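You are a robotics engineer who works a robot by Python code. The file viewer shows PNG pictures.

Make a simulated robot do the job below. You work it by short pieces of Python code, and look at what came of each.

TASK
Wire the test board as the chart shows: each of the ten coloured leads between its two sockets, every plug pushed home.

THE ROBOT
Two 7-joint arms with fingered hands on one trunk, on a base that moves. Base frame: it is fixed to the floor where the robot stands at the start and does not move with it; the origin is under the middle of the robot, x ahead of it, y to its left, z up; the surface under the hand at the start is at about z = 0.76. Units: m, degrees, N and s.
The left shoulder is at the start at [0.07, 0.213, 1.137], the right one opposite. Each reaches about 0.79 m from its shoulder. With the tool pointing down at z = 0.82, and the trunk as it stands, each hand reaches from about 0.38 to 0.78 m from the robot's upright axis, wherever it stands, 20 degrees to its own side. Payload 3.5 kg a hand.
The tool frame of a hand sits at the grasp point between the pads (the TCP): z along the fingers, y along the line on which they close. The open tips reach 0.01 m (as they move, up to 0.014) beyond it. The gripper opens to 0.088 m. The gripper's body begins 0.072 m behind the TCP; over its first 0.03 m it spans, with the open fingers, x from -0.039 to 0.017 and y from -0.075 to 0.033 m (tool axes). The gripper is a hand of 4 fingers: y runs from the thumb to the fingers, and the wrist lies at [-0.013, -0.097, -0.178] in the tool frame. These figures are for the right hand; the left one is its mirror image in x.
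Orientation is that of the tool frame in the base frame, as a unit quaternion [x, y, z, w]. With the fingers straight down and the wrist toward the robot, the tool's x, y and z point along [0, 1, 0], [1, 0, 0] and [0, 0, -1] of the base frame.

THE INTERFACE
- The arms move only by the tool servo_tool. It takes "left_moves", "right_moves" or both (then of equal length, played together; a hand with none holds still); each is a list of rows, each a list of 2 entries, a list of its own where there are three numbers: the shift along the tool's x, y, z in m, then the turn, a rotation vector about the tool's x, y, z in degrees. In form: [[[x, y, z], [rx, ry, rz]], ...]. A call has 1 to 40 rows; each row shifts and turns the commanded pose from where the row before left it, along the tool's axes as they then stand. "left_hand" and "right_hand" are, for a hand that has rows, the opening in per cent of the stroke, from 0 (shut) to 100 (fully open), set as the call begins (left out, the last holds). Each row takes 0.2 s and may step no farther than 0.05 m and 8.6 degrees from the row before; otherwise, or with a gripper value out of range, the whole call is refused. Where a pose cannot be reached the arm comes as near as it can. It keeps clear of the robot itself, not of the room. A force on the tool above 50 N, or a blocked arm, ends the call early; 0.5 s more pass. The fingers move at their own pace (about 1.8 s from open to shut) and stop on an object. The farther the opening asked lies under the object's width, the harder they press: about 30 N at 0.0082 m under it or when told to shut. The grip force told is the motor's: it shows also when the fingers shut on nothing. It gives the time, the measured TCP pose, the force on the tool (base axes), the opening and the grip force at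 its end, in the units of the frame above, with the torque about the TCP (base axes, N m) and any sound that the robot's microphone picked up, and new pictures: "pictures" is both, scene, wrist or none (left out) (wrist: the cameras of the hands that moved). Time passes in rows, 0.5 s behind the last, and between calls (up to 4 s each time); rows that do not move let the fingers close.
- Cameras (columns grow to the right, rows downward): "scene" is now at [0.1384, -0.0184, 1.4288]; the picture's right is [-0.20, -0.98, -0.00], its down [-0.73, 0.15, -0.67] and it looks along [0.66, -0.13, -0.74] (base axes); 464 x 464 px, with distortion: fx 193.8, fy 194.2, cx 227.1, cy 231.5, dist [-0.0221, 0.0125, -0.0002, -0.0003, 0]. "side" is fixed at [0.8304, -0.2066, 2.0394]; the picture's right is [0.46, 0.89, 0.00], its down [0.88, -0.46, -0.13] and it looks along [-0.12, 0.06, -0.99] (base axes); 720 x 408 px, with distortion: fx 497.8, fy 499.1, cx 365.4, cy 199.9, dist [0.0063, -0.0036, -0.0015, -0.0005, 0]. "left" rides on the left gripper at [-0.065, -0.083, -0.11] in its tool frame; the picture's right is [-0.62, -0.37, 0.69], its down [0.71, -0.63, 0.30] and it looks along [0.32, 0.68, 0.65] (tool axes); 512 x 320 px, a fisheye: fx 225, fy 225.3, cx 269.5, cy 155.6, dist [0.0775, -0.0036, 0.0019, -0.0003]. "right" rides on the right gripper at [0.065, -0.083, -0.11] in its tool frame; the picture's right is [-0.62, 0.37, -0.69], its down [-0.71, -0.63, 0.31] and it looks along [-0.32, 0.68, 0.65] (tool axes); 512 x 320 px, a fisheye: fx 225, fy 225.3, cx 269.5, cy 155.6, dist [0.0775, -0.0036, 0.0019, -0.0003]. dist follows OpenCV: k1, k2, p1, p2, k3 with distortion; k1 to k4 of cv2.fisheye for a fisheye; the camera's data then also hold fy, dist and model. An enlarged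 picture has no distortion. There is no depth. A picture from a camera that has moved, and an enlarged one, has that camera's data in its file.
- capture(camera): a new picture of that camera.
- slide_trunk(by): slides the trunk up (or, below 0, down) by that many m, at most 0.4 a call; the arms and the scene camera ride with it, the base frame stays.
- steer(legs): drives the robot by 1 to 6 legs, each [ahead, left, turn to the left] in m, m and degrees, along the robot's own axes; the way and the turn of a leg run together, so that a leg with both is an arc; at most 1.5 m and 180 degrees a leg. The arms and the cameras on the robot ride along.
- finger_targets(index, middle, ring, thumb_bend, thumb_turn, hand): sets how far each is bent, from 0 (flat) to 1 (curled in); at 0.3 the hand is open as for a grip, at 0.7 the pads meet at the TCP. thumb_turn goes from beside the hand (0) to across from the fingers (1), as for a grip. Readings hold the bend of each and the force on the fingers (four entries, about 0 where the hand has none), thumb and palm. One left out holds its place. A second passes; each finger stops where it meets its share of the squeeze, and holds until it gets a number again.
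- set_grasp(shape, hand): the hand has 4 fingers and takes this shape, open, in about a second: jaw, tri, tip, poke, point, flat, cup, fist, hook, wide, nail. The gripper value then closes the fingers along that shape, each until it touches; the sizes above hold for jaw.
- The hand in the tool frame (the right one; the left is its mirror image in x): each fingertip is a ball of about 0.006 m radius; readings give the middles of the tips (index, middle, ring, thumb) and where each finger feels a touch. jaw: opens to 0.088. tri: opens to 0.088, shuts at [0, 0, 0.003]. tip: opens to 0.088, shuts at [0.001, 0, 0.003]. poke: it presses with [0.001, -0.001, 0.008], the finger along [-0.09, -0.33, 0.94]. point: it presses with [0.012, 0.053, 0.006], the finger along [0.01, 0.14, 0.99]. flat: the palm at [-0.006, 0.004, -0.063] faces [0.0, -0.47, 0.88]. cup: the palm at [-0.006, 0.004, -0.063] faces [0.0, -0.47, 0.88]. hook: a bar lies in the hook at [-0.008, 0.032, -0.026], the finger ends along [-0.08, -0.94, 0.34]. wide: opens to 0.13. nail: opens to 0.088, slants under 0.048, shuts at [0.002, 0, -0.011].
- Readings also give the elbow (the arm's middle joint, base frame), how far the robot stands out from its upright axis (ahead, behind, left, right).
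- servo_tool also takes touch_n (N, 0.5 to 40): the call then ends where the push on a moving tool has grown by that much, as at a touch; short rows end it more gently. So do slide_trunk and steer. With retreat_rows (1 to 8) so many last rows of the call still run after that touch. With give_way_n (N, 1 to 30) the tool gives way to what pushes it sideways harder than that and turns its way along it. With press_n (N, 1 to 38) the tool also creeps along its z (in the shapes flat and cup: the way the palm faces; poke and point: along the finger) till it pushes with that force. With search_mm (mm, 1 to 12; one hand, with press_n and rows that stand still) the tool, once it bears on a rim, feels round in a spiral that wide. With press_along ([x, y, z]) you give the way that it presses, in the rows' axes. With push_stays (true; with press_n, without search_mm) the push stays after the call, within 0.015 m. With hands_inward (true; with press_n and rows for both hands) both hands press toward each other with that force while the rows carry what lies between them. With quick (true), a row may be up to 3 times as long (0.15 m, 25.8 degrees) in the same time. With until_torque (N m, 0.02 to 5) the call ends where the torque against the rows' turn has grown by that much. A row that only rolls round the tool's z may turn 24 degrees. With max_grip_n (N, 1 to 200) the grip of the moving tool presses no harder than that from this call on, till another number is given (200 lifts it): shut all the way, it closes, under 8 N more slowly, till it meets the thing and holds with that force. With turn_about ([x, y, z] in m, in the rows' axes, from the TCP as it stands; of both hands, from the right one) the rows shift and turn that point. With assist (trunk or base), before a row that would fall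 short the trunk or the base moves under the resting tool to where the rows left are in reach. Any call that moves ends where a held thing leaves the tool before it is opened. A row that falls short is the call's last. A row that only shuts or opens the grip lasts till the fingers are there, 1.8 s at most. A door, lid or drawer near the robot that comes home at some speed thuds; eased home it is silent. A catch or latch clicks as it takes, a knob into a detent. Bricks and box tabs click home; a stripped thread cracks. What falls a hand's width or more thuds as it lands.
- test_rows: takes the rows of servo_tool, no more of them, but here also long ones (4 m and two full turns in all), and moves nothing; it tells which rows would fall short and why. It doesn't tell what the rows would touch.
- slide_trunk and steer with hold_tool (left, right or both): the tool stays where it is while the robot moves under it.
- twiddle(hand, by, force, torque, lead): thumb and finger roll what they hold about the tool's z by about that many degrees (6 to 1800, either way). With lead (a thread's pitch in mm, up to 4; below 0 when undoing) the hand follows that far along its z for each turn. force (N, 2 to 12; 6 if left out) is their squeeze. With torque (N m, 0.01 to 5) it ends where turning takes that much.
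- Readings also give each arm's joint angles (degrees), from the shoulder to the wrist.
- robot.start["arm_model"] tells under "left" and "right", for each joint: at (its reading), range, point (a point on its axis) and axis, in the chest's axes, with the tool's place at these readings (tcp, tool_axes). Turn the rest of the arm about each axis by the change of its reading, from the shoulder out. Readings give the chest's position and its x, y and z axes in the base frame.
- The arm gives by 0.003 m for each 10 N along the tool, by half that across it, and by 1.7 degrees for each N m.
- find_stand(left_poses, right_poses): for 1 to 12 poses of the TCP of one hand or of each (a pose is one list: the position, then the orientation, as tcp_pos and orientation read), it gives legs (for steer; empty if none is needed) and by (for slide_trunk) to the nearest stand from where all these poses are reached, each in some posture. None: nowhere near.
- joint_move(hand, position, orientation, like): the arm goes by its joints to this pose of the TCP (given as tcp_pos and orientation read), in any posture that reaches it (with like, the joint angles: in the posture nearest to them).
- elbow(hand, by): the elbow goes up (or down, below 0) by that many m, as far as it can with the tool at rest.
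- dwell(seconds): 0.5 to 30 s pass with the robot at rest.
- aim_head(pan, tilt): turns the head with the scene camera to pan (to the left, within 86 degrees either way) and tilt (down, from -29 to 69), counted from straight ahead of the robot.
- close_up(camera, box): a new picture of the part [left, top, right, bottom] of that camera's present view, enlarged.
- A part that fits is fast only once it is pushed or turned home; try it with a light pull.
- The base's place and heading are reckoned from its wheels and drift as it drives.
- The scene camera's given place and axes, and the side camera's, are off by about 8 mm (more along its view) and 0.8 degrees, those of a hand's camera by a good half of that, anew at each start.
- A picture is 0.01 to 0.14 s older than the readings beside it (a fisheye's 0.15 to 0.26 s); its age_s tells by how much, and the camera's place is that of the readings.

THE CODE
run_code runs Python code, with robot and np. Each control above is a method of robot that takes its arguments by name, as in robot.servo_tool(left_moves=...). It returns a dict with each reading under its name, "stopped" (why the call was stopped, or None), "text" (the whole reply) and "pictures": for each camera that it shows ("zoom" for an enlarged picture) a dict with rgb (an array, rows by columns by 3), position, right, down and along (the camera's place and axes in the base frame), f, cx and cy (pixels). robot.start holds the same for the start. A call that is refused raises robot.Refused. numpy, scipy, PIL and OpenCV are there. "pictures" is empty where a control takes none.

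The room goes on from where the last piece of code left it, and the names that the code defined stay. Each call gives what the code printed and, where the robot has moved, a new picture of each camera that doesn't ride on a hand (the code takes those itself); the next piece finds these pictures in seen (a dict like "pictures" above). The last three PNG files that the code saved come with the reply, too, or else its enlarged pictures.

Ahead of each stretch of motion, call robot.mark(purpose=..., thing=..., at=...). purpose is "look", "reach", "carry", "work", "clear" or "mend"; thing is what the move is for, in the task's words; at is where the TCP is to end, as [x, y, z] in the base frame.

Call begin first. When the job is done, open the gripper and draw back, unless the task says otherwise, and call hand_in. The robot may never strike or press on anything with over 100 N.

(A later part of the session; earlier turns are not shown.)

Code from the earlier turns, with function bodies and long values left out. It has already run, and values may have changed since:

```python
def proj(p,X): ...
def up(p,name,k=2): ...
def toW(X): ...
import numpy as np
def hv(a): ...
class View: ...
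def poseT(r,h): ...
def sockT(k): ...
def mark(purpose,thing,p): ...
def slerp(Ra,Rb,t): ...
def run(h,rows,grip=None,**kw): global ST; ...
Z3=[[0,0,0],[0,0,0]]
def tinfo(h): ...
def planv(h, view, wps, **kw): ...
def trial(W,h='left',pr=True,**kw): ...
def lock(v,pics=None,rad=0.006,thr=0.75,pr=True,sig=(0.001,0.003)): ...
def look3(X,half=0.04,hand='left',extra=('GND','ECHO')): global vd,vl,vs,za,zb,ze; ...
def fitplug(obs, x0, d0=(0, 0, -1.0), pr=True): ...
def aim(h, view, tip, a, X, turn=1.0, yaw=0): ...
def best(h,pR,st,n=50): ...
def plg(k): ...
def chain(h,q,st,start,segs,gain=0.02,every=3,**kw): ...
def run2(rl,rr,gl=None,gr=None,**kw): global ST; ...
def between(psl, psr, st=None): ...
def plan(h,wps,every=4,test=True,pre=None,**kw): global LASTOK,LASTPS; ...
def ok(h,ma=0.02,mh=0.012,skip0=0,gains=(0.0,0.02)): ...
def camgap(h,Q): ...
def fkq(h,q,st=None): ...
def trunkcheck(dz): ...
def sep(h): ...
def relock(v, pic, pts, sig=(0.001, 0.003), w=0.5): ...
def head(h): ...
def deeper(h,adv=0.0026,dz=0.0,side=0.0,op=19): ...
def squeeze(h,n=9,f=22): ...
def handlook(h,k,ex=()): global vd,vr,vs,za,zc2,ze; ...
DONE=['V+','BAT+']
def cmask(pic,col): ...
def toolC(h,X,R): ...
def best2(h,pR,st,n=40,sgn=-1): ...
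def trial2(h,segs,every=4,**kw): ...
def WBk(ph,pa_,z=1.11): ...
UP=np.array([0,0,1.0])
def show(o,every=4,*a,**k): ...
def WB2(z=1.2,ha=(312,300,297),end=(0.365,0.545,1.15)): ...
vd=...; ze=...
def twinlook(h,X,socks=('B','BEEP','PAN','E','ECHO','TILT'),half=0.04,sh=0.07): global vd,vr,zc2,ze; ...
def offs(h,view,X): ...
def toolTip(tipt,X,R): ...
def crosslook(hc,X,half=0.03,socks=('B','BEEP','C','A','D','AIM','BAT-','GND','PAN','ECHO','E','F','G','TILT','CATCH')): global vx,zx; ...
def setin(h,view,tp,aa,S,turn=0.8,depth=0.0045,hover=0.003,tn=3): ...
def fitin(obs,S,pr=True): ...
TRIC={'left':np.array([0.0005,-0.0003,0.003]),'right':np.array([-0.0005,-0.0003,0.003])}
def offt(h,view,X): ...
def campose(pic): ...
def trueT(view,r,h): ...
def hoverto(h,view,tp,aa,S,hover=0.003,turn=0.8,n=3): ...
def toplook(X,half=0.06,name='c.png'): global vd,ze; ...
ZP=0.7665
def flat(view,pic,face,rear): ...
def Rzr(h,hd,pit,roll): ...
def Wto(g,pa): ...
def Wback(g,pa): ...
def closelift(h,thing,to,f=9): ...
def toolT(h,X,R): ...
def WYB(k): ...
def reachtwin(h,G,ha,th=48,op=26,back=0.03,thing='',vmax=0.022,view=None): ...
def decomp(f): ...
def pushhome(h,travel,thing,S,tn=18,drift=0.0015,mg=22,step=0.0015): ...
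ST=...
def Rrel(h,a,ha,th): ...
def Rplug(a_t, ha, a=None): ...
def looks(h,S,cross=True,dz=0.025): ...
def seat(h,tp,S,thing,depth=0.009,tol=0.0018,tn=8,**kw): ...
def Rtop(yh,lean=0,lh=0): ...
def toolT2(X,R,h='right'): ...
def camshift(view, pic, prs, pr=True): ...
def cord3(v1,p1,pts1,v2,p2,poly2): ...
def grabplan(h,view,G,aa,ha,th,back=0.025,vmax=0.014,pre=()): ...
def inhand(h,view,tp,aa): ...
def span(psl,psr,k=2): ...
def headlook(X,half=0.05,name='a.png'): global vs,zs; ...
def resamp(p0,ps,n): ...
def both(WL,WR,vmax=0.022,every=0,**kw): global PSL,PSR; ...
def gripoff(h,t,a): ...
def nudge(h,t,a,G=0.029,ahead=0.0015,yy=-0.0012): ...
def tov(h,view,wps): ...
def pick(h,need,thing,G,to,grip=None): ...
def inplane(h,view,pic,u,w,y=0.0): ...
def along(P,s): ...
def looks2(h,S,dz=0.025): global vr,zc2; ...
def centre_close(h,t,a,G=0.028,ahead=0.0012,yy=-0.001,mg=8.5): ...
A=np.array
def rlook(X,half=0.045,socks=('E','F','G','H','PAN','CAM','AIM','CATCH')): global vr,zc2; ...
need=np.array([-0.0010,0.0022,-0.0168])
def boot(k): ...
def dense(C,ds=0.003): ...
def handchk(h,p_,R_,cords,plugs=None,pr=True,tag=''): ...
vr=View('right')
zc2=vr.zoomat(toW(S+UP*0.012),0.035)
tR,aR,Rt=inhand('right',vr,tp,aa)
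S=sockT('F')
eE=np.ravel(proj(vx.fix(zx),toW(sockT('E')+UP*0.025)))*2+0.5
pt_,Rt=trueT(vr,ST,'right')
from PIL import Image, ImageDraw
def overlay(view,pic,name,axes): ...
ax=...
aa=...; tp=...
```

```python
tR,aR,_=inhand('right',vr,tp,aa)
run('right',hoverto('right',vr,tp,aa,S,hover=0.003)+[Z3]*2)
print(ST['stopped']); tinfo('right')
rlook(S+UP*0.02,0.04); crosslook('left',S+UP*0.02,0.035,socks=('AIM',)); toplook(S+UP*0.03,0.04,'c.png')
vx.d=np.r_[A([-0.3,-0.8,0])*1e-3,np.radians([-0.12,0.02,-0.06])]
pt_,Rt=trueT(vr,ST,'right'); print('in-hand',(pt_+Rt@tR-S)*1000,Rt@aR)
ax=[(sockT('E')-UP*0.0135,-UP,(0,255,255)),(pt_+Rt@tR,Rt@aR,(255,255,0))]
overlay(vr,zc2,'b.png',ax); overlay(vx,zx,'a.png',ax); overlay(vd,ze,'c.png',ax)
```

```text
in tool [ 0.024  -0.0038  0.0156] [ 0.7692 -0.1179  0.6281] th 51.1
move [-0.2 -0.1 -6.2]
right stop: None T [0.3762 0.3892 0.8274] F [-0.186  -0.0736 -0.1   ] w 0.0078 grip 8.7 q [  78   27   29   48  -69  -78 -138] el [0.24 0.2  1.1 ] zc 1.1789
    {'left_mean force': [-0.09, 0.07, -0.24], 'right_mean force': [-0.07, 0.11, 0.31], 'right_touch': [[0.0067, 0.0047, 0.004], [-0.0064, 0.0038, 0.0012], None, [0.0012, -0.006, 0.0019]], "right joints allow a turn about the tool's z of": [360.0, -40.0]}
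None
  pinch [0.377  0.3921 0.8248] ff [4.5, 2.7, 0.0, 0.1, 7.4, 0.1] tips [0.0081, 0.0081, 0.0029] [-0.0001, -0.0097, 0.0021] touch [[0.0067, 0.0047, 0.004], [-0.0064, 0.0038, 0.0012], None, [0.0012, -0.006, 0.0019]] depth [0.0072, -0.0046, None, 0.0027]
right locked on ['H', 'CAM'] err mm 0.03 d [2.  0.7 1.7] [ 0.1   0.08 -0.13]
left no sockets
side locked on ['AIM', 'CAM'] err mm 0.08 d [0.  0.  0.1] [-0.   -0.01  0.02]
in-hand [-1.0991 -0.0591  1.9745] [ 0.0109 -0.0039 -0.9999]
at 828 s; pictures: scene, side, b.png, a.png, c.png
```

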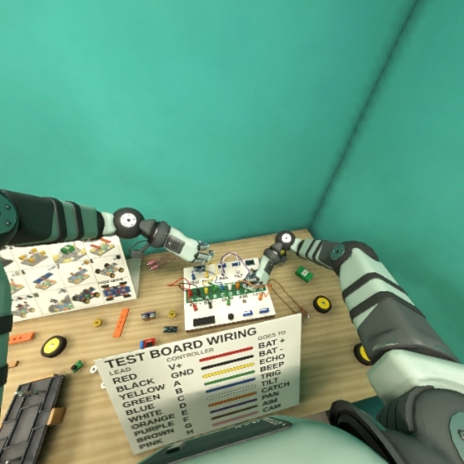

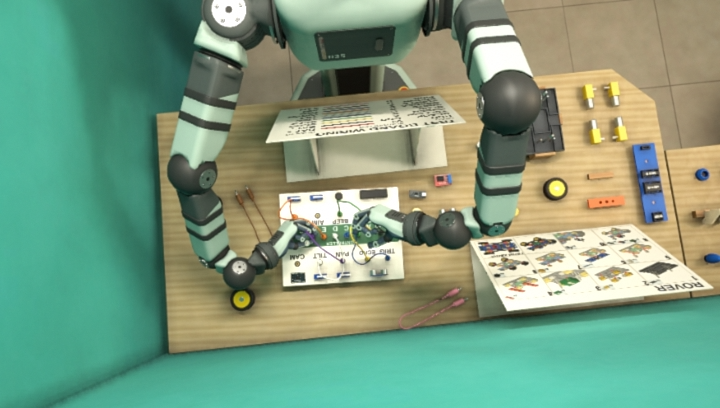

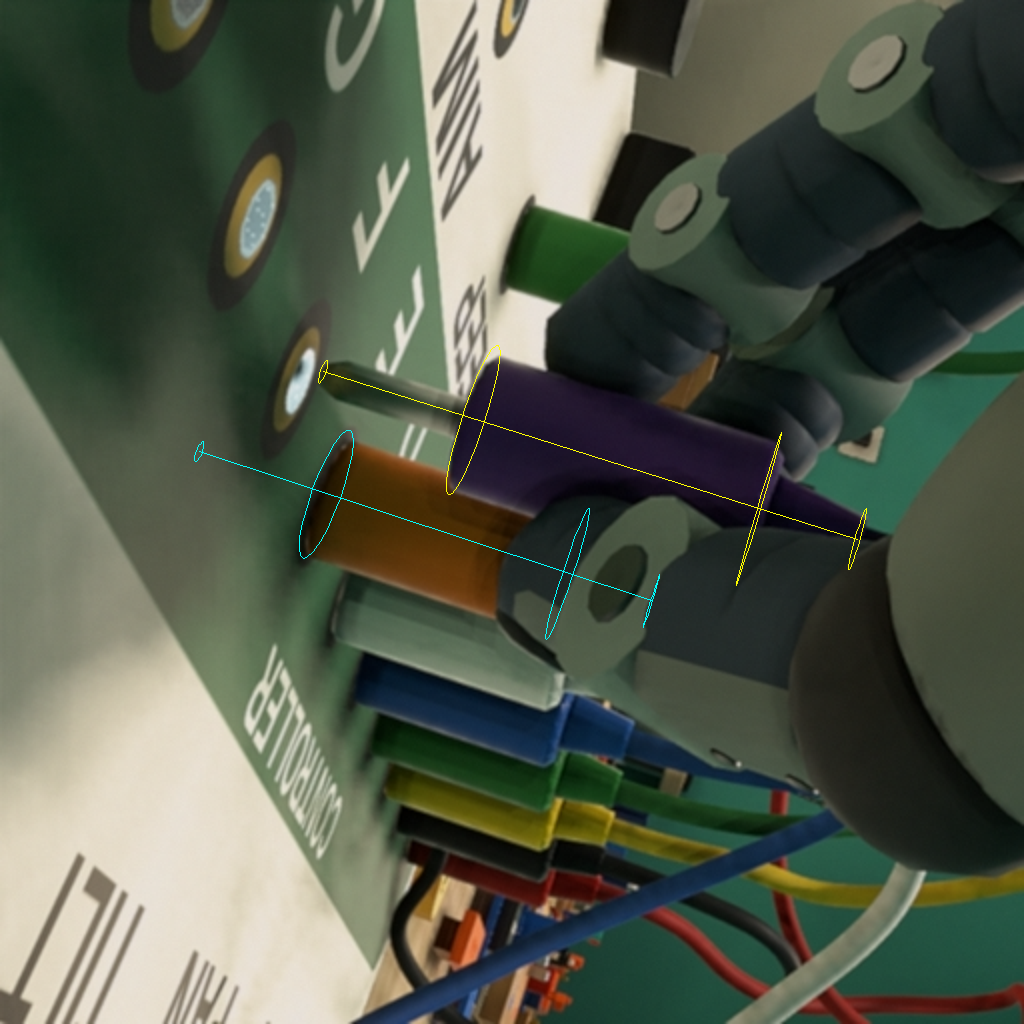

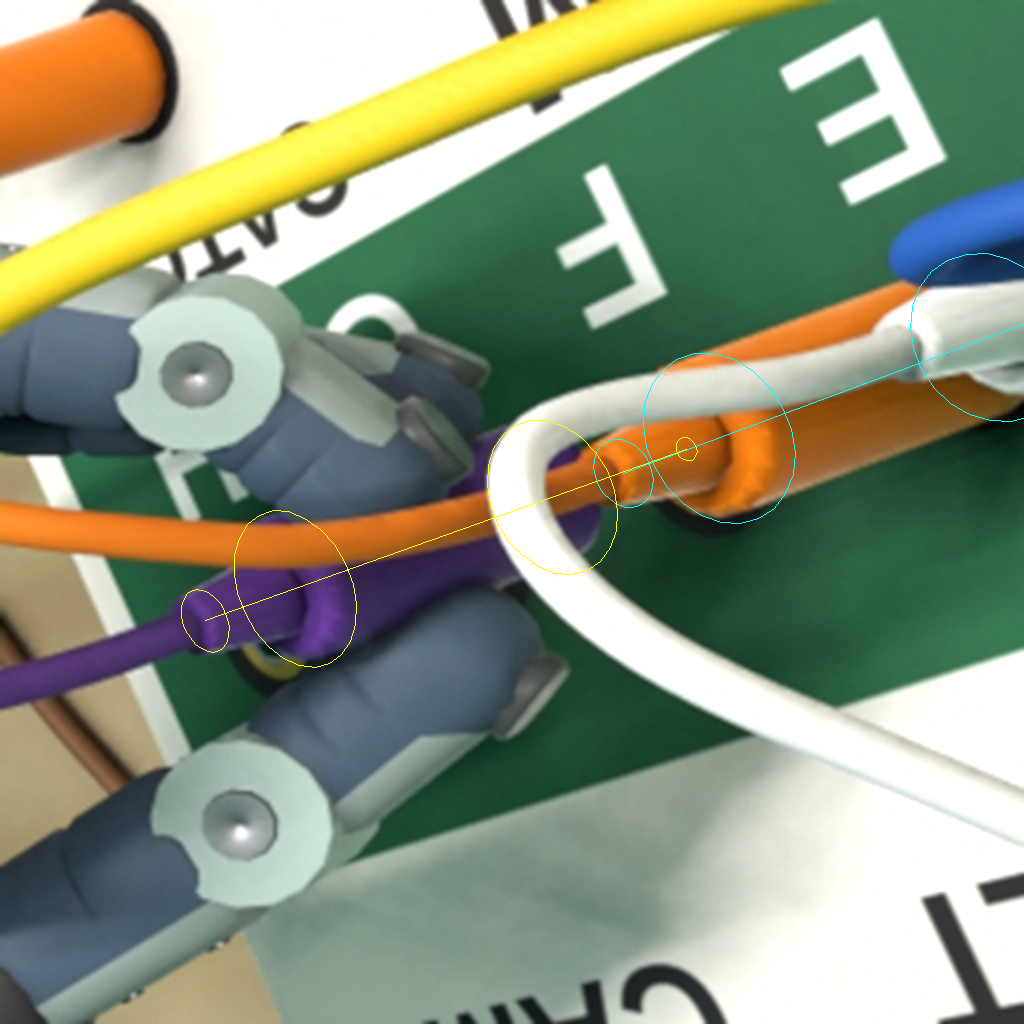

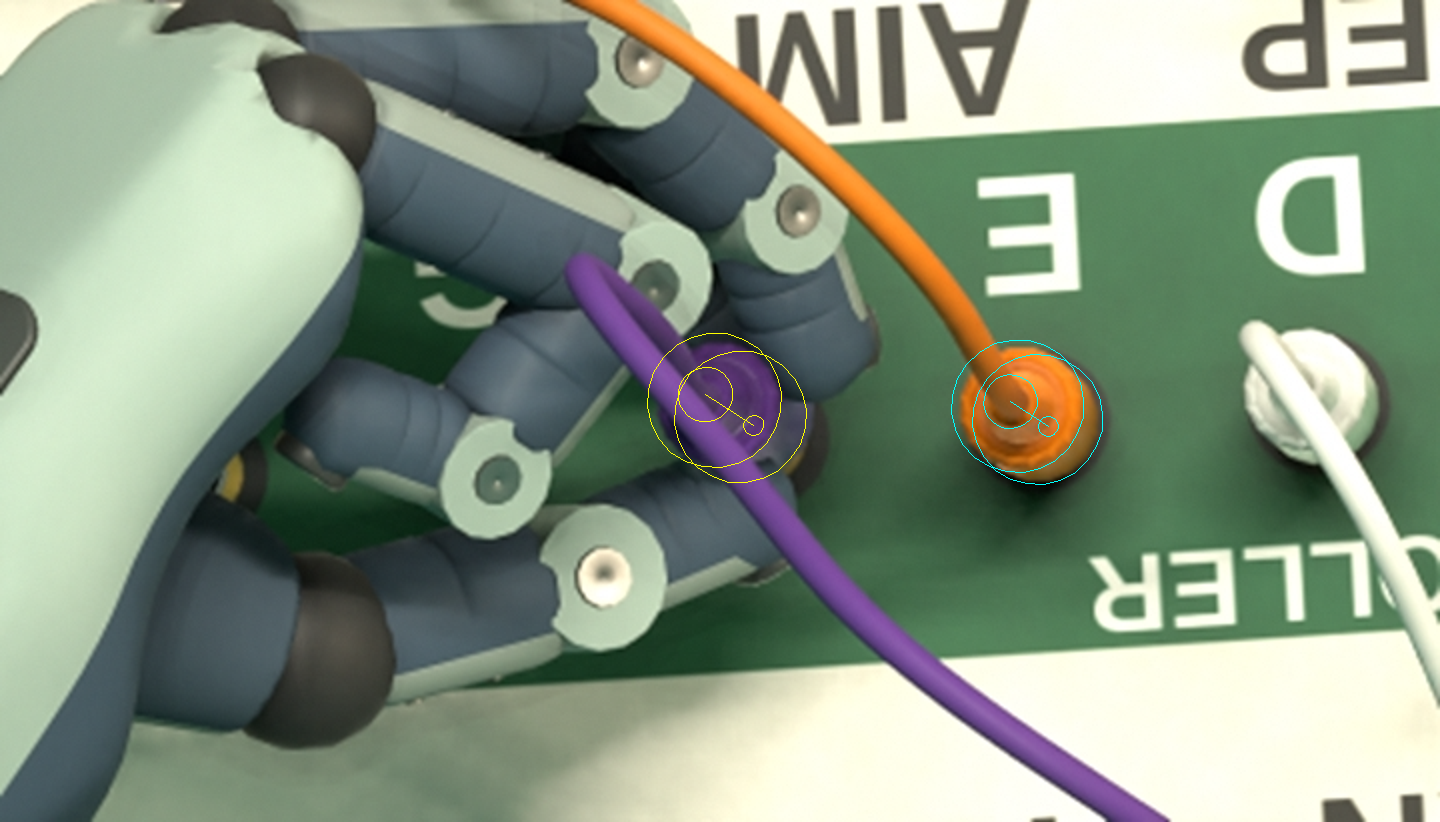

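```python
tp=S+A([-0.0012,0.0,0.0021])
if seat('right',tp,S,'purple plug into F',depth=0.010,tol=0.0022):
    print(ST['stopped'], ST.get('heard'))
    vr=View('right'); zc2=vr.zoomat(toW(S+UP*0.015),0.035); up(zc2,'b.png',2)
```

```text
offset mm [ 1.2  0.  -2.1]
right stop: None T [0.3761 0.3902 0.8175] F [ 0.0524 -0.9472  3.8   ] w 0.0078 grip 8.1 q [  75   27   32   45  -66  -80 -140] el [0.23 0.2  1.09] zc 1.1802
    {'right_touch': [[0.0067, 0.0051, 0.0047], [-0.0057, 0.0046, 0.001], None, [0.0006, -0.006, 0.0016]], "right joints allow a turn about the tool's z of": [360.0, -40.0]}
  pinch [0.3769 0.3932 0.815 ] ff [5.1, 3.7, 0.0, 0.0, 7.9, 0.0] tips [0.0081, 0.0081, 0.0029] [-0.0001, -0.0097, 0.0021] touch [[0.0067, 0.0051, 0.0047], [-0.0057, 0.0046, 0.001], None, [0.0006, -0.006, 0.0016]] depth [0.0076, -0.0042, None, 0.0021]
None None
at 830 s; pictures: scene, side, b.png
```

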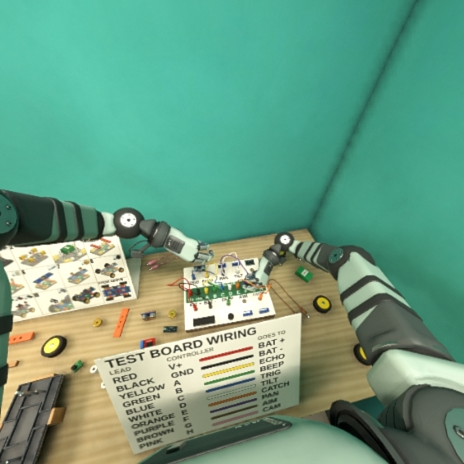

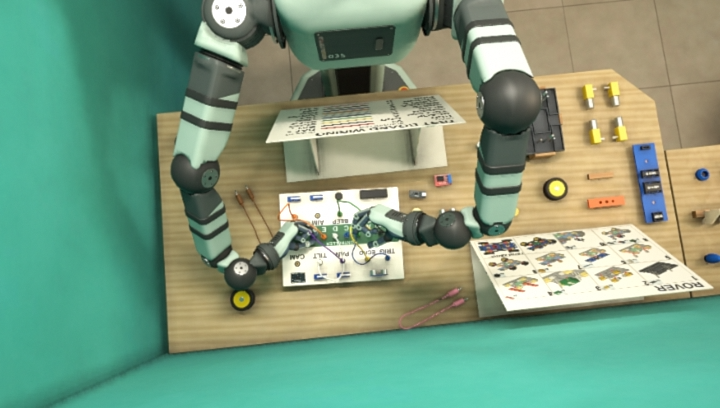

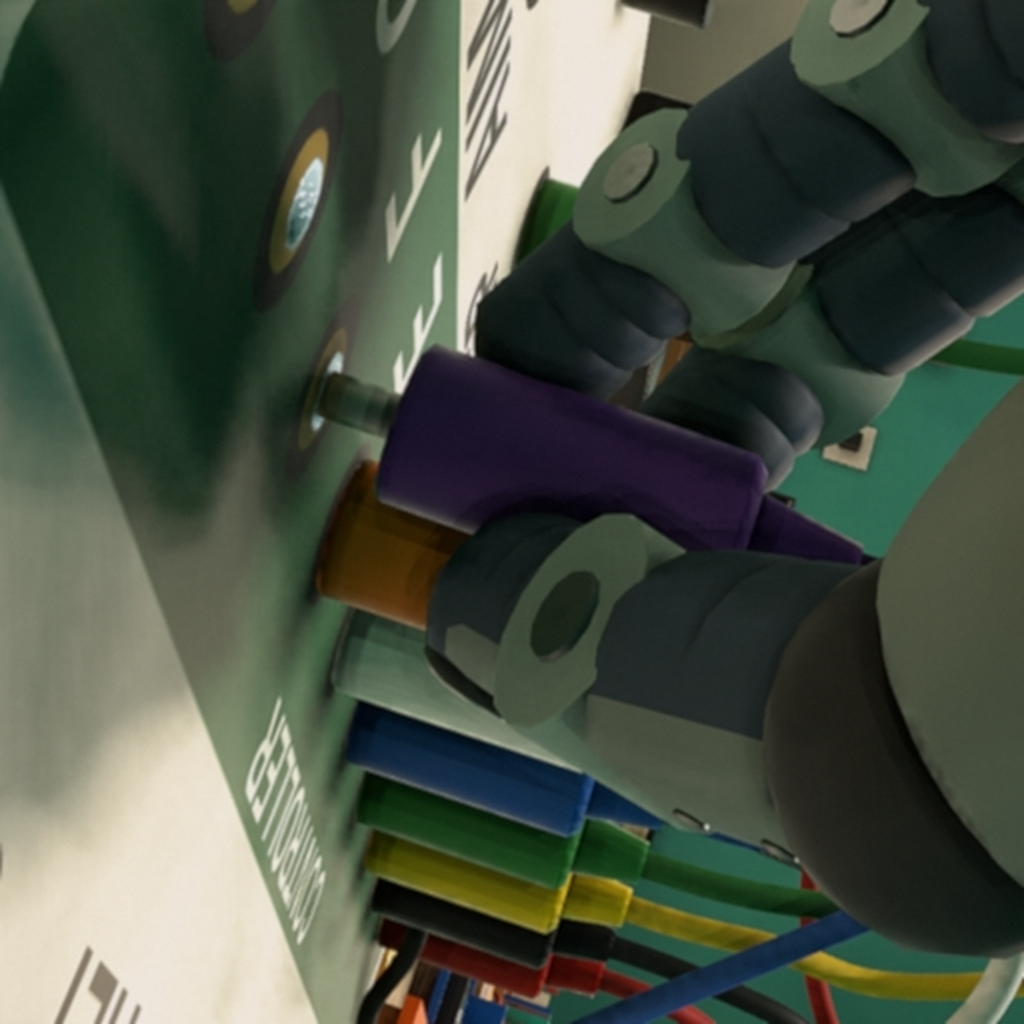

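```python
pushhome('right',0.012,'purple plug home in F',S,tn=13,drift=0.0,mg=14)
print(ST['stopped'])
vr=View('right'); zc2=vr.zoomat(toW(S+UP*0.012),0.035); up(zc2,'b.png',2)
toplook(A([0.25,0.22,ZP]),0.04,'c.png'); headlook(A([0.37,0.38,0.88]),0.1,'a.png')
```

```text
right stop: stopped in row 9 (right hand): the force on the tool changed by as much as was asked; the commanded pose now lies on the row's line, as far along as the tool got T [0.3778 0.3896 0.8114] F [-2.4523 -0.3256  6.6   ] w 0.0062 grip 13.7 q [  73   26   35   43  -64  -82 -142] el [0.23 0.2  1.08] zc 1.18
    {'right_touch': [[0.007, 0.0069, 0.0039], [-0.0059, 0.0052, 0.0004], None, [-0.0001, -0.0049, 0.0005]], "right joints allow a turn about the tool's z of": [360.0, -20.0], 'heard': 'snap', 'stopped in row 9 (right hand)': "the force on the tool changed by as much as was asked; the commanded pose now lies on the row's line, as far along as the tool got"}
HEARD snap
  pinch [0.3786 0.3926 0.8089] ff [9.4, 5.7, 0.1, 0.0, 12.0, 0.1] tips [0.0081, 0.0081, 0.0029] [-0.0009, -0.0077, 0.0025] touch [[0.007, 0.0069, 0.0039], [-0.0059, 0.0052, 0.0004], None, [-0.0001, -0.0049, 0.0005]] depth [0.0071, -0.0049, None, 0.0008]
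stopped in row 9 (right hand): the force on the tool changed by as much as was asked; the commanded pose now lies on the row's line, as far along as the tool got
side locked on ['AIM', 'CAM'] err mm 0.08 d [0.  0.  0.1] [-0.   -0.01  0.02]
scene locked on ['AIM', 'CAM'] err mm 0.05 d [-0.1  0.   0. ] [-0.01  0.01 -0.01]
at 833 s; pictures: scene, side, b.png, c.png, a.png
```

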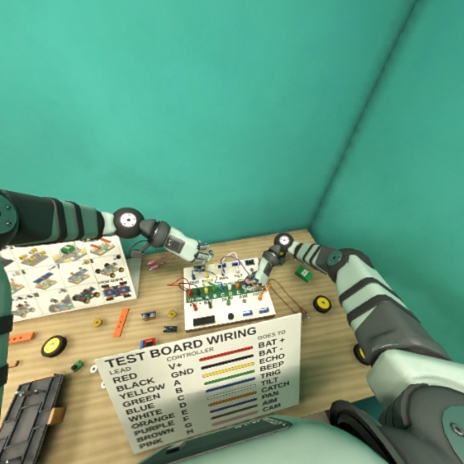

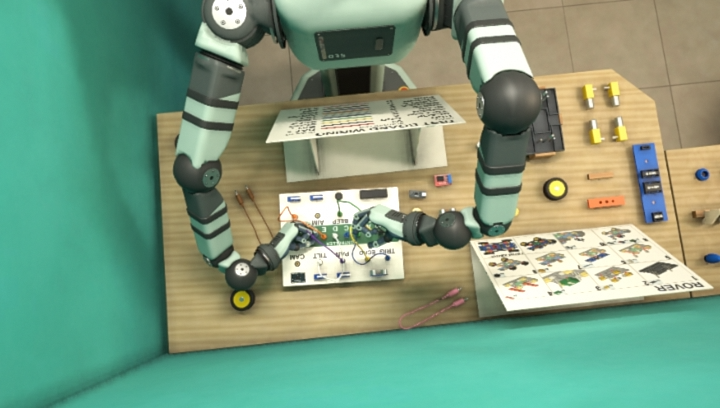

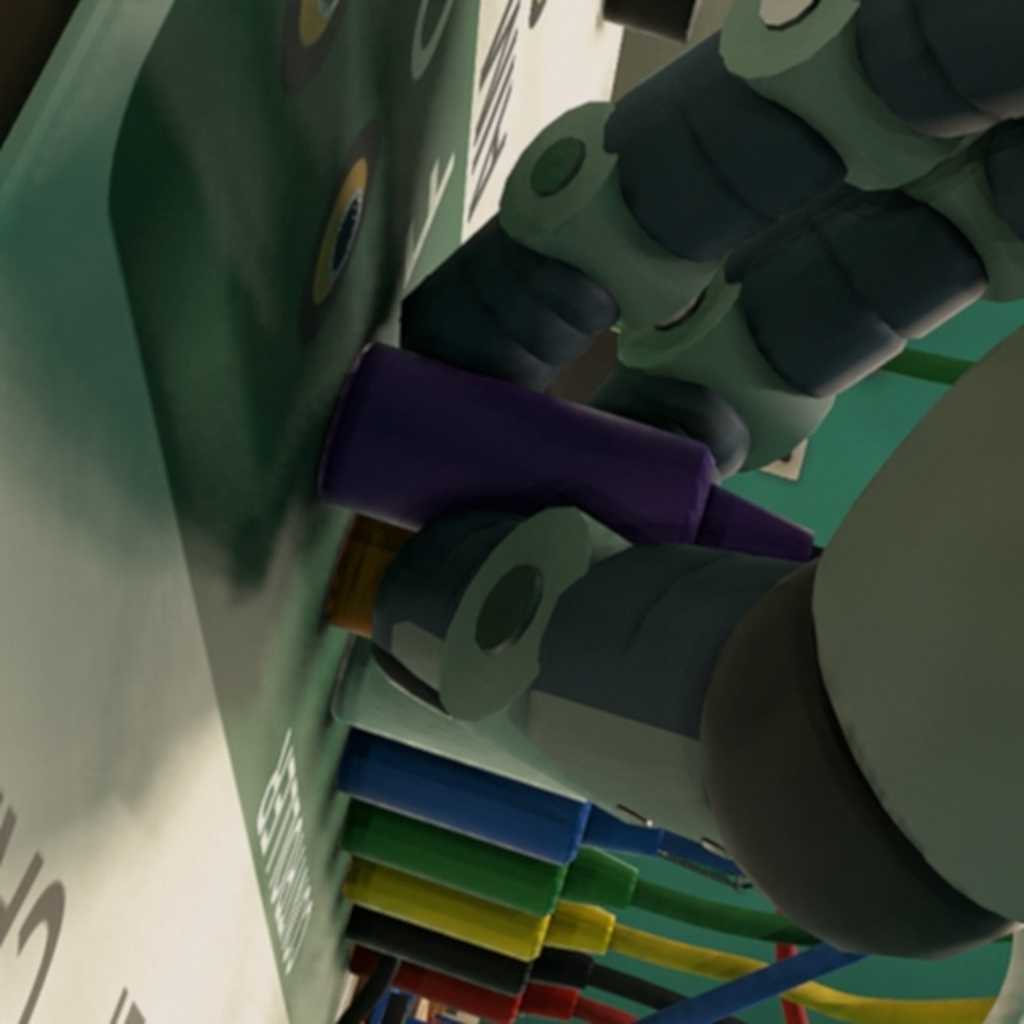

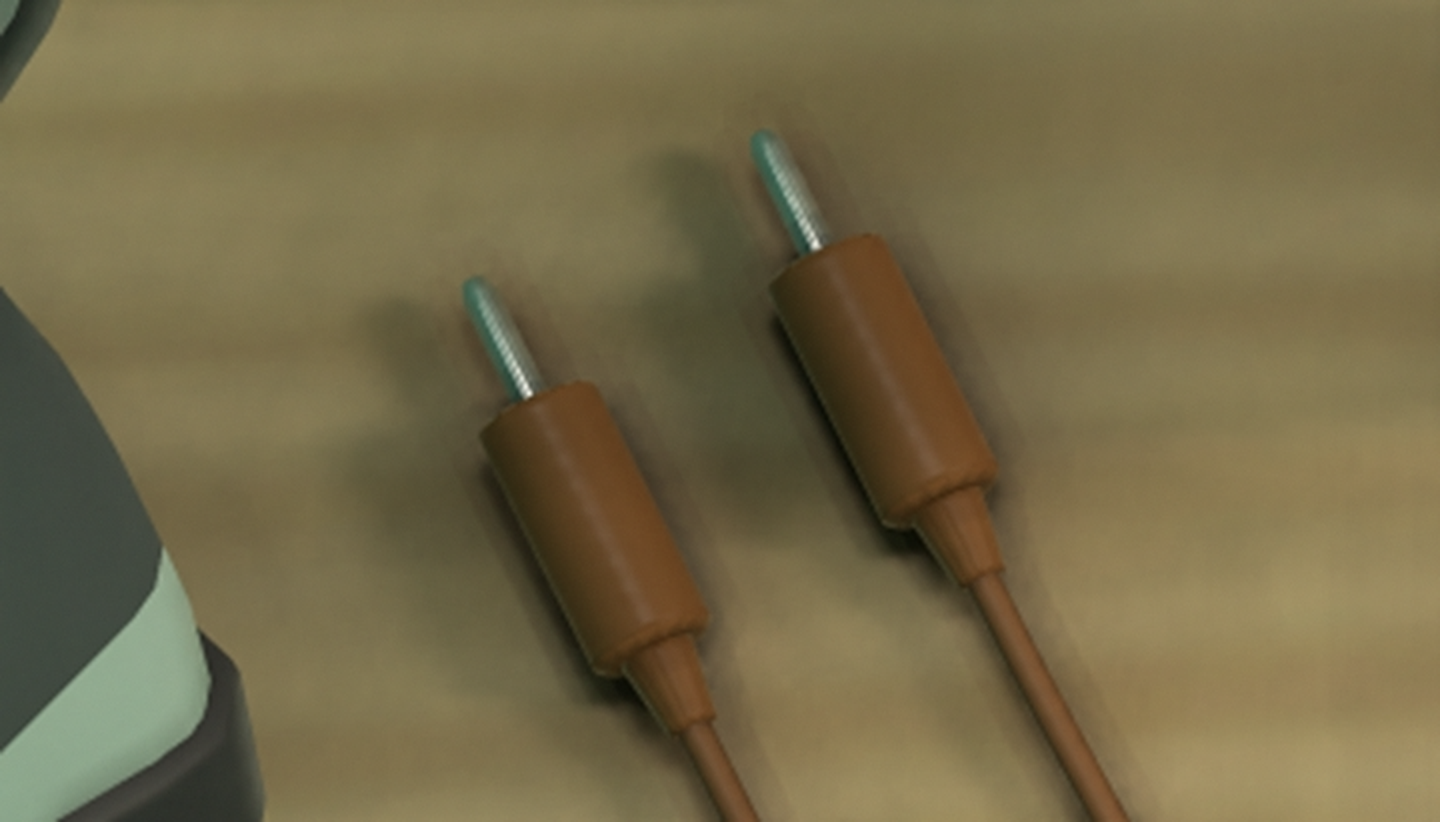

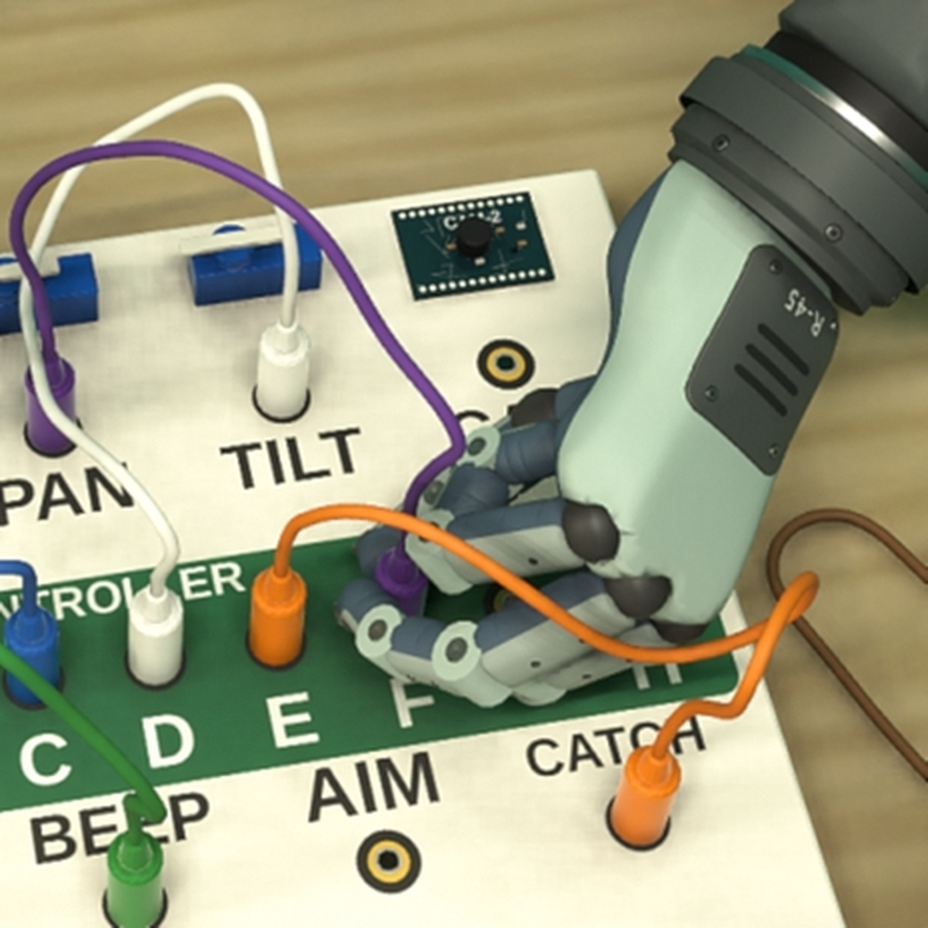

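```python
DONE.append('F')
b1=flat(vd,ze,(825,262),(941,503)); b2=flat(vd,ze,(537,408),(654,650))
G=b1[0]-b1[1]*0.026
yh=(b1[2]-90)%360; print(G,yh)
p,R=poseT(ST,'right'); b=-hv(head('right')); print(head('right'))
pre=[(p+UP*0.003,R)]*3
Rg=Rtop(yh)
W=[(p+b*0.03+UP*0.014,R),(A([0.367,0.295,0.842]),slerp(R,Rg,0.2)),(A([0.325,0.25,0.845]),slerp(R,Rg,0.6)),toolT('right',G+A([0.008,0.0,0.05]),Rg),toolT('right',G+UP*0.022,Rg)]
rows=plan('right',W,vmax=0.025,pre=pre,every=3)
good=ok('right',skip0=6)
```

```text
len 25.6 tip [0.224  0.2245 0.7665] pa -158.8
len 25.6 tip [0.2352 0.1966 0.7665] pa -158.6
[0.2482 0.2339 0.7665] 111.20310661378727
80.03412632453406
gain 0.0 arm 0.059 chart @2 hand -0.001 plugs @0 maxerr 0.000 end q [ 103   14  -33   98  -61  -27 -120]
   0 [0.378 0.39  0.814] q [  74   27   35   45  -60  -82 -144] e 0.000 arm 0.062 chart hand -0.001 plugs self 0.10
   3 [0.377 0.384 0.817] q [  76   28   34   47  -57  -81 -148] e 0.000 arm 0.068 chart hand 0.004 plugs self 0.11
   6 [0.37  0.326 0.836] q [  81   35   30   52  -57  -83 -146] e 0.000 arm 0.094 chart hand 0.023 plugs self 0.12
   9 [0.361 0.28  0.843] q [  93   38   13   63  -56  -73 -141] e 0.000 arm 0.087 wallR hand 0.052 plugs self 0.13
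   12 [0.332 0.253 0.845] q [ 107   34   -6   79  -49  -59 -138] e 0.000 arm 0.082 wallR hand 0.063 plugs self 0.13
   15 [0.296 0.241 0.84 ] q [ 115   29  -16   94  -40  -47 -134] e 0.000 arm 0.099 wallR hand 0.064 wheels self 0.12
   18 [0.253 0.234 0.815] q [ 116   27  -18  104  -33  -37 -131] e 0.000 arm 0.115 wallR hand 0.042 wheels self 0.11
   20 [0.248 0.234 0.791] q [ 111   28  -16  102  -32  -35 -132] e 0.000 arm 0.115 wallR hand 0.038 board self 0.12
gain 0.02 arm 0.062 chart @0 hand -0.001 plugs @0 maxerr 0.000 end q [ 111   28  -16  102  -32  -35 -132]
21 rows: every row is in reach
at 833 s; pictures: scene, side
```

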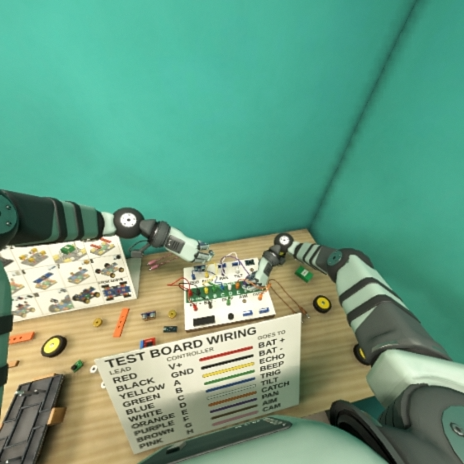

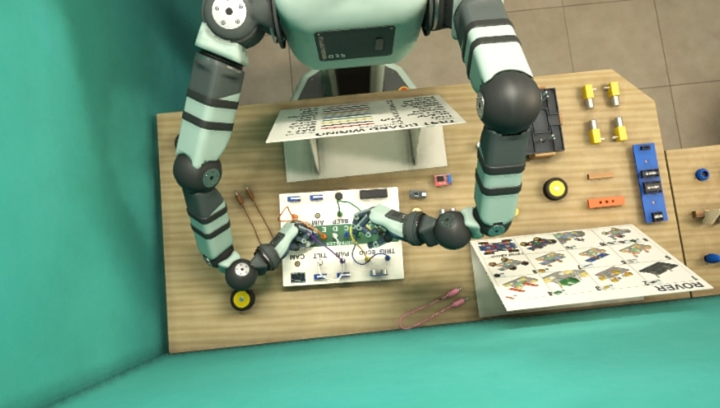

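```python
print(len(rows), good, b1, b2, G, yh)
print(poseT(ST,'right')); print(poseT(ST,'left'))
for w in W: print(np.round(w[0],3))
print(decomp(pick))
print(decomp(camshift))
```

```text
21 True (array([0.224 , 0.2245, 0.7665]), array([-0.9323, -0.3617,  0.    ]), np.float64(-158.79689338621273)) (array([0.2352, 0.1966, 0.7665]), array([-0.9308, -0.3656,  0.    ]), np.float64(-158.55299749356726)) [0.2482 0.2339 0.7665] 111.20310661378727
(array([0.3778, 0.3896, 0.8114]), array([[-0.2447, -0.9602,  0.1345],
       [-0.5896,  0.2575,  0.7655],
       [-0.7697,  0.108 , -0.6292]]))
(array([0.3983, 0.5168, 1.0224]), array([[ 0.3751, -0.8277,  0.4174],
       [-0.5526, -0.5612, -0.6162],
       [ 0.7443,  0.0005, -0.6679]]))
[0.373 0.36  0.825]
[0.367 0.295 0.842]
[0.325 0.25  0.845]
[0.256 0.234 0.82 ]
[0.248 0.234 0.792]
mark('reach',thing,(G+(UP*0.003))); dz=-need[2]; zs_=(([((dz-0.008)/3)]*3)+[]+(0.003, 0.002, 0.0015, 0.001, 0.001, 0.001, 0.001, 0.001)); z=each(zs_);   append [0,0,-z]; <JUMP_BACKWARD to L1>; zs_; steps=[]; z=z; steps[0][0]=need[0]; steps[0][1]=need[1]; run(h,rel(h,steps),grip,2.5 kw('touch_n',)); tinfo(h); R=poseT(ST,h)[1]; run(h,([Z3]*8),0,5,2.2,list((R.T@-UP)) kw('max_grip_n', 'press_n', 'press_along')); tinfo(h); ff=ST[(h+'_finger forces')]; IF_FALSE (min(ff[0],ff[1],ff[4])bool(<)0.8) ->502; print('WEAK GRIP'); return False; mark('carry',thing,to); run(h,(rel(h,[[]+(0, 0, 0.002),[]+(0, 0, 0.003),[]+(0, 0, 0.005)])+[Z3]),6.5 kw('max_grip_n',)); tinfo(h); ff=ST[(h+'_finger forces')]; return (min(ff[0],ff[1],ff[4])>1.2); <SWAP>; ?; <SWAP>; z=?; <RERAISE >
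A=np.zeros((3, 3)); b=np.zeros(3); rs=[]; X=each(prs)#0; u=each(prs)#1#0; w=each(prs)#1#1; o=hray(view,pic,u,w)#0; d=hray(view,pic,u,w)#1; o=toT(o); d=(RT.T@d); M=(np.eye(3)-np.outer(d,d)); A=(A+=M); b=(b+=(M@(np.array(X)-o))); rs.append([M,(np.array(X)-o)]); <JUMP_BACKWARD to L1>; prs; lam=0.004; t=np.linalg.solve((A+(lam*np.eye(3))),b); IF_FALSE pr ->798; M=each(rs)#0; v=each(rs)#1;   append (1000*np.linalg.norm((M@(v-t)))); <JUMP_BACKWARD to L3>; rs; v=v; M=M; print('cam shift mm',np.round((t*1000),1),'res',np.round([],2)); return t; <SWAP>; ?; <SWAP>; v=?; M=?; <RERAISE >
at 833 s; pictures: none, as the robot has not moved
```

```python
mark('clear','purple plug',W[1][0])
run('right',rows[:7],25)
print(ST['stopped']); tinfo('right')
if not ST['stopped']:
    mark('reach','brown plug',W[-1][0])
    run('right',rows[7:]+[Z3]*2,20)
    print(ST['stopped']); tinfo('right'); print(poseT(ST,'right'))
    vr,zc2=rlook(G+A([-0.005,-0.01,0]),0.06)
```

```text
right stop: None T [0.3682 0.3244 0.8317] F [ 0.2034 -0.2421 -0.4   ] w 0.0217 grip 0.0 q [  78   35   31   48  -68  -84 -137] el [0.22 0.16 1.11] zc 1.1801
    {"right joints allow a turn about the tool's z of": [360.0, -40.0]}
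None
  pinch [0.3691 0.3272 0.829 ] ff [0.1, 0.0, 0.0, 0.0, 0.0, 0.0] tips [0.0064, 0.0165, 0.0027] [-0.0005, -0.0179, 0.003] touch None depth None
right stop: None T [0.2467 0.2351 0.788 ] F [-0.1647  0.6877  0.6   ] w 0.0173 grip 0.1 q [ 106   19  -27  100  -50  -30 -125] el [0.25 0.21 1.23] zc 1.1816
    {'left_mean force': [-0.01, 0.03, 0.05], 'right_mean force': [0.14, -0.15, -0.27], "right joints allow a turn about the tool's z of": [120.0, -80.0]}
None
  pinch [0.2468 0.2348 0.784 ] ff [0.0, 0.0, 0.1, 0.1, 0.0, 0.0] tips [0.0073, 0.015, 0.0027] [0.0, -0.0152, 0.0025] touch None depth None
(array([0.2467, 0.2351, 0.788 ]), array([[-0.9324, -0.3614,  0.0045],
       [-0.3614,  0.9324, -0.0004],
       [-0.004 , -0.002 , -1.    ]]))
right locked on ['H'] err mm 0.01 d [-0.3 -0.2 -0.9] [-0.06  0.11 -0.  ]
Traceback (most recent call last):
  File "code495", line 8, in <module>
    vr,zc2=rlook(G+A([-0.005,-0.01,0]),0.06)
    ^^^^^^
TypeError: cannot unpack non-iterable NoneType object
at 839 s; pictures: scene, side, b.png
```

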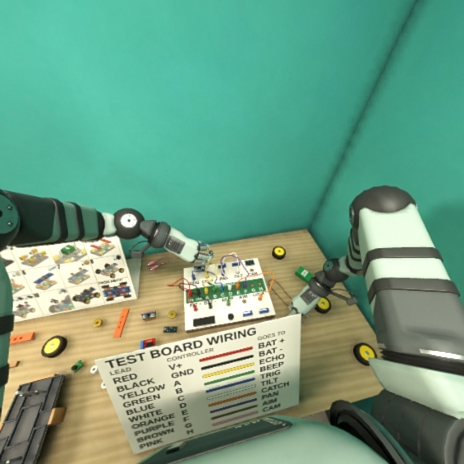

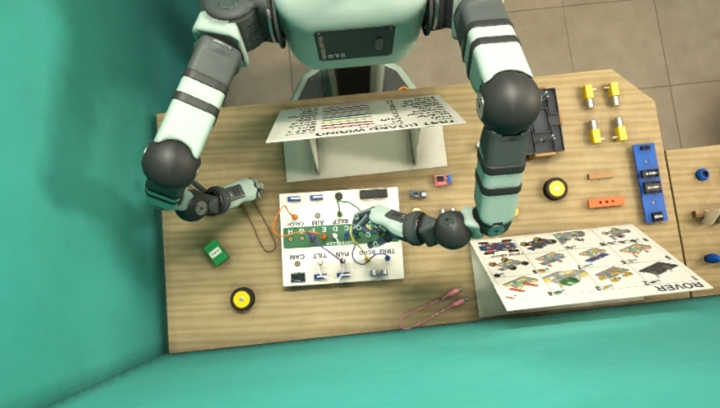

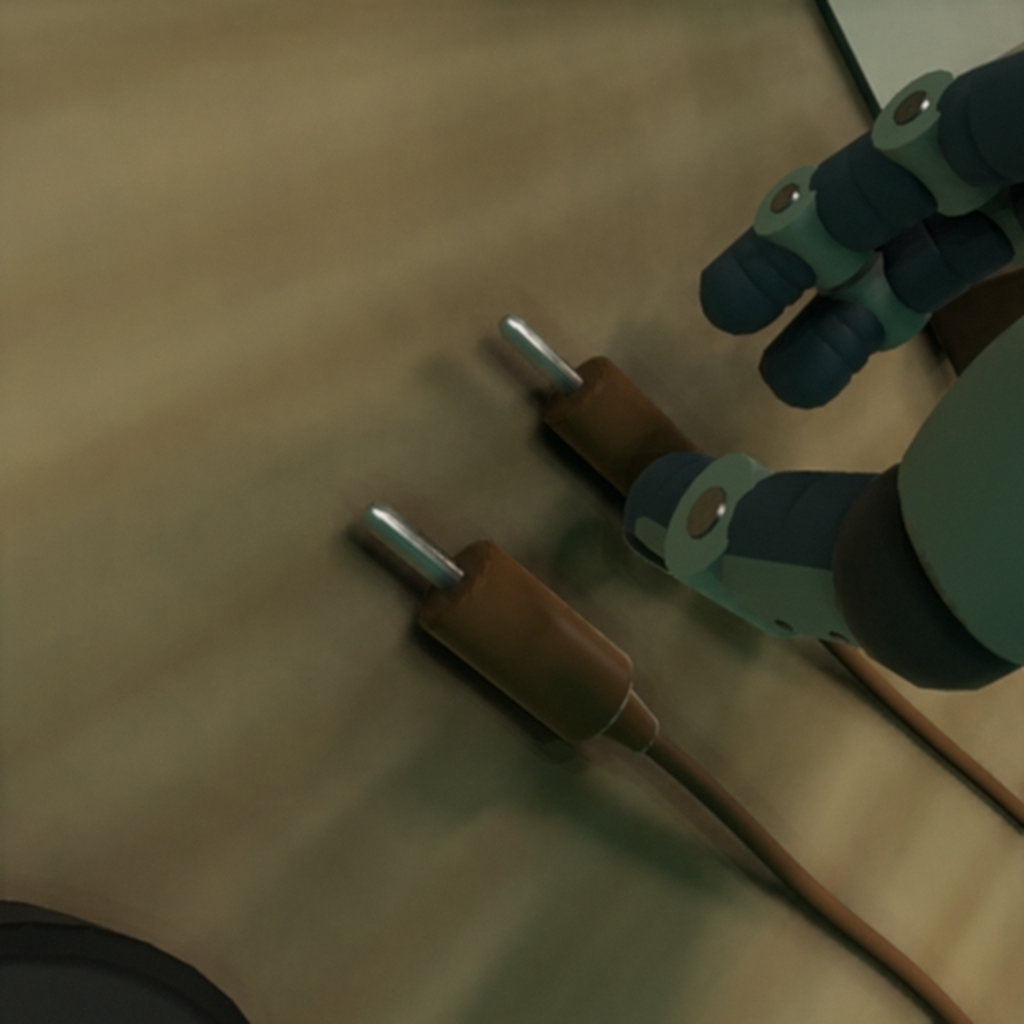

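```python
print(decomp(trueT)); print(decomp(rlook)); print(decomp(flat))
vr.d=np.r_[A([1.6,0.6,0.9])*1e-3,np.radians([0.1,-0.03,-0.11])]
t1,a1,_=b1; t2,a2,_=b2
t=camshift(vr,zc2,[(t1,(506,319)),(t1-a1*0.0135,(574,388)),(t2,(369,509)),(t2-a2*0.0135,(453,582)),(t2-a2*0.047,(653,739))])
pt_,Rt=trueT(vr,ST,'right')
print(pt_,poseT(ST,'right')[0])
need=G-(pt_+Rt@TRIC+t); print(need*1000)
print('flat1',flat(vr,zc2,(574,388),(506,319)))
print('flat2',flat(vr,zc2,(453,582),(612,708)))
overlay(vr,zc2,'b.png',[(t1-t,a1,(255,0,0)),(t2-t,a2,(0,255,0))])
```

```text
o=campose(view.full)#0; B=campose(view.full)#1; p=pose(r,h)#0; R=pose(r,h)#1; IF_FALSE (view.cambool(!=)h) ->130; return _trueT0(view,r,h); r2=dict(r); pn=(o-(R@MNT[h])); IF_FALSE (np.linalg.norm((pn-p))bool(>)0.012) ->312; print('view is stale?',((pn-p)*1000)); return _trueT0(view,r,h); r2[(h+'_tcp_pos')]=list(pn); return _trueT0(view,r2,h)
vr=View('right'); f=vr.fix(vr.full); k=each(socks); IF_FALSE (k in DONE) ->128; <JUMP_BACKWARD to L1>; px=np.ravel(proj(f,sockW(k))); IF_FALSE (15bool(<)px[0]) ->246; IF_TRUE (px[0]bool(<)497) ->244; <JUMP_BACKWARD to L1>; <JUMP_FORWARD to L5>; socks; <JUMP_BACKWARD to L1>; IF_FALSE (15bool(<)px[1]) ->290; IF_TRUE (px[1]bool(<)305) ->288; <JUMP_BACKWARD to L1>; <JUMP_FORWARD to L8>; ?; <JUMP_BACKWARD to L1>; vr.zoomat(sockW(k),0.025); <JUMP_BACKWARD to L1>; ?; zc2=vr.zoomat(toW(X),half); lock(vr); up(zc2,'b.png',2); return None
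  append ZP; <CALL_INTRINSIC_1 INTRINSIC_LIST_TO_TUPLE>; <CALL_FUNCTION_EX >; f=[view,pic]+face;   append ZP; <CALL_INTRINSIC_1 INTRINSIC_LIST_TO_TUPLE>; <CALL_FUNCTION_EX >; r=[view,pic]+rear; a=((f-r)/np.linalg.norm((f-r))); m=((f+r)/2); tip=(m+(a*0.026)); pa=np.degrees(np.arctan2(a[1],a[0])); print(('len %.1f tip'%(1000*np.linalg.norm((f-r)))),tip,('pa %.1f'%pa)); return [tip,a,pa]
cam shift mm [-0.6  0.5 -5.4] res [0.24 0.49 0.1  0.28 1.04]
[0.2491 0.2368 0.7895] [0.2467 0.2351 0.788 ]
Traceback (most recent call last):
  File "code496", line 7, in <module>
    need=G-(pt_+Rt@TRIC+t); print(need*1000)
                ~~^~~~~
ValueError: matmul: Input operand 1 does not have enough dimensions (has 0, gufunc core with signature (n?,k),(k,m?)->(n?,m?) requires 1)
at 839 s; pictures: none, as the robot has not moved
```

```python
print(TRIC)
TC=TRIC['right'] if isinstance(TRIC,dict) else TRIC
need=G-(pt_+Rt@TC+t); print(need*1000)
print('flat2',flat(vr,zc2,(453,582),(612,708)))
overlay(vr,zc2,'b.png',[(t1-t,a1,(255,0,0)),(t2-t,a2,(0,255,0))])
```

```text
{'left': array([ 0.0005, -0.0003,  0.003 ]), 'right': array([-0.0005, -0.0003,  0.003 ])}
[ -0.8922  -3.2923 -14.5495]
len 28.3 tip [0.2387 0.199  0.7665] pa -156.9
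flat2 (array([0.2387, 0.199 , 0.7665]), array([-0.9201, -0.3916,  0.    ]), np.float64(-156.9459705791573))
at 839 s; pictures: b.png
```

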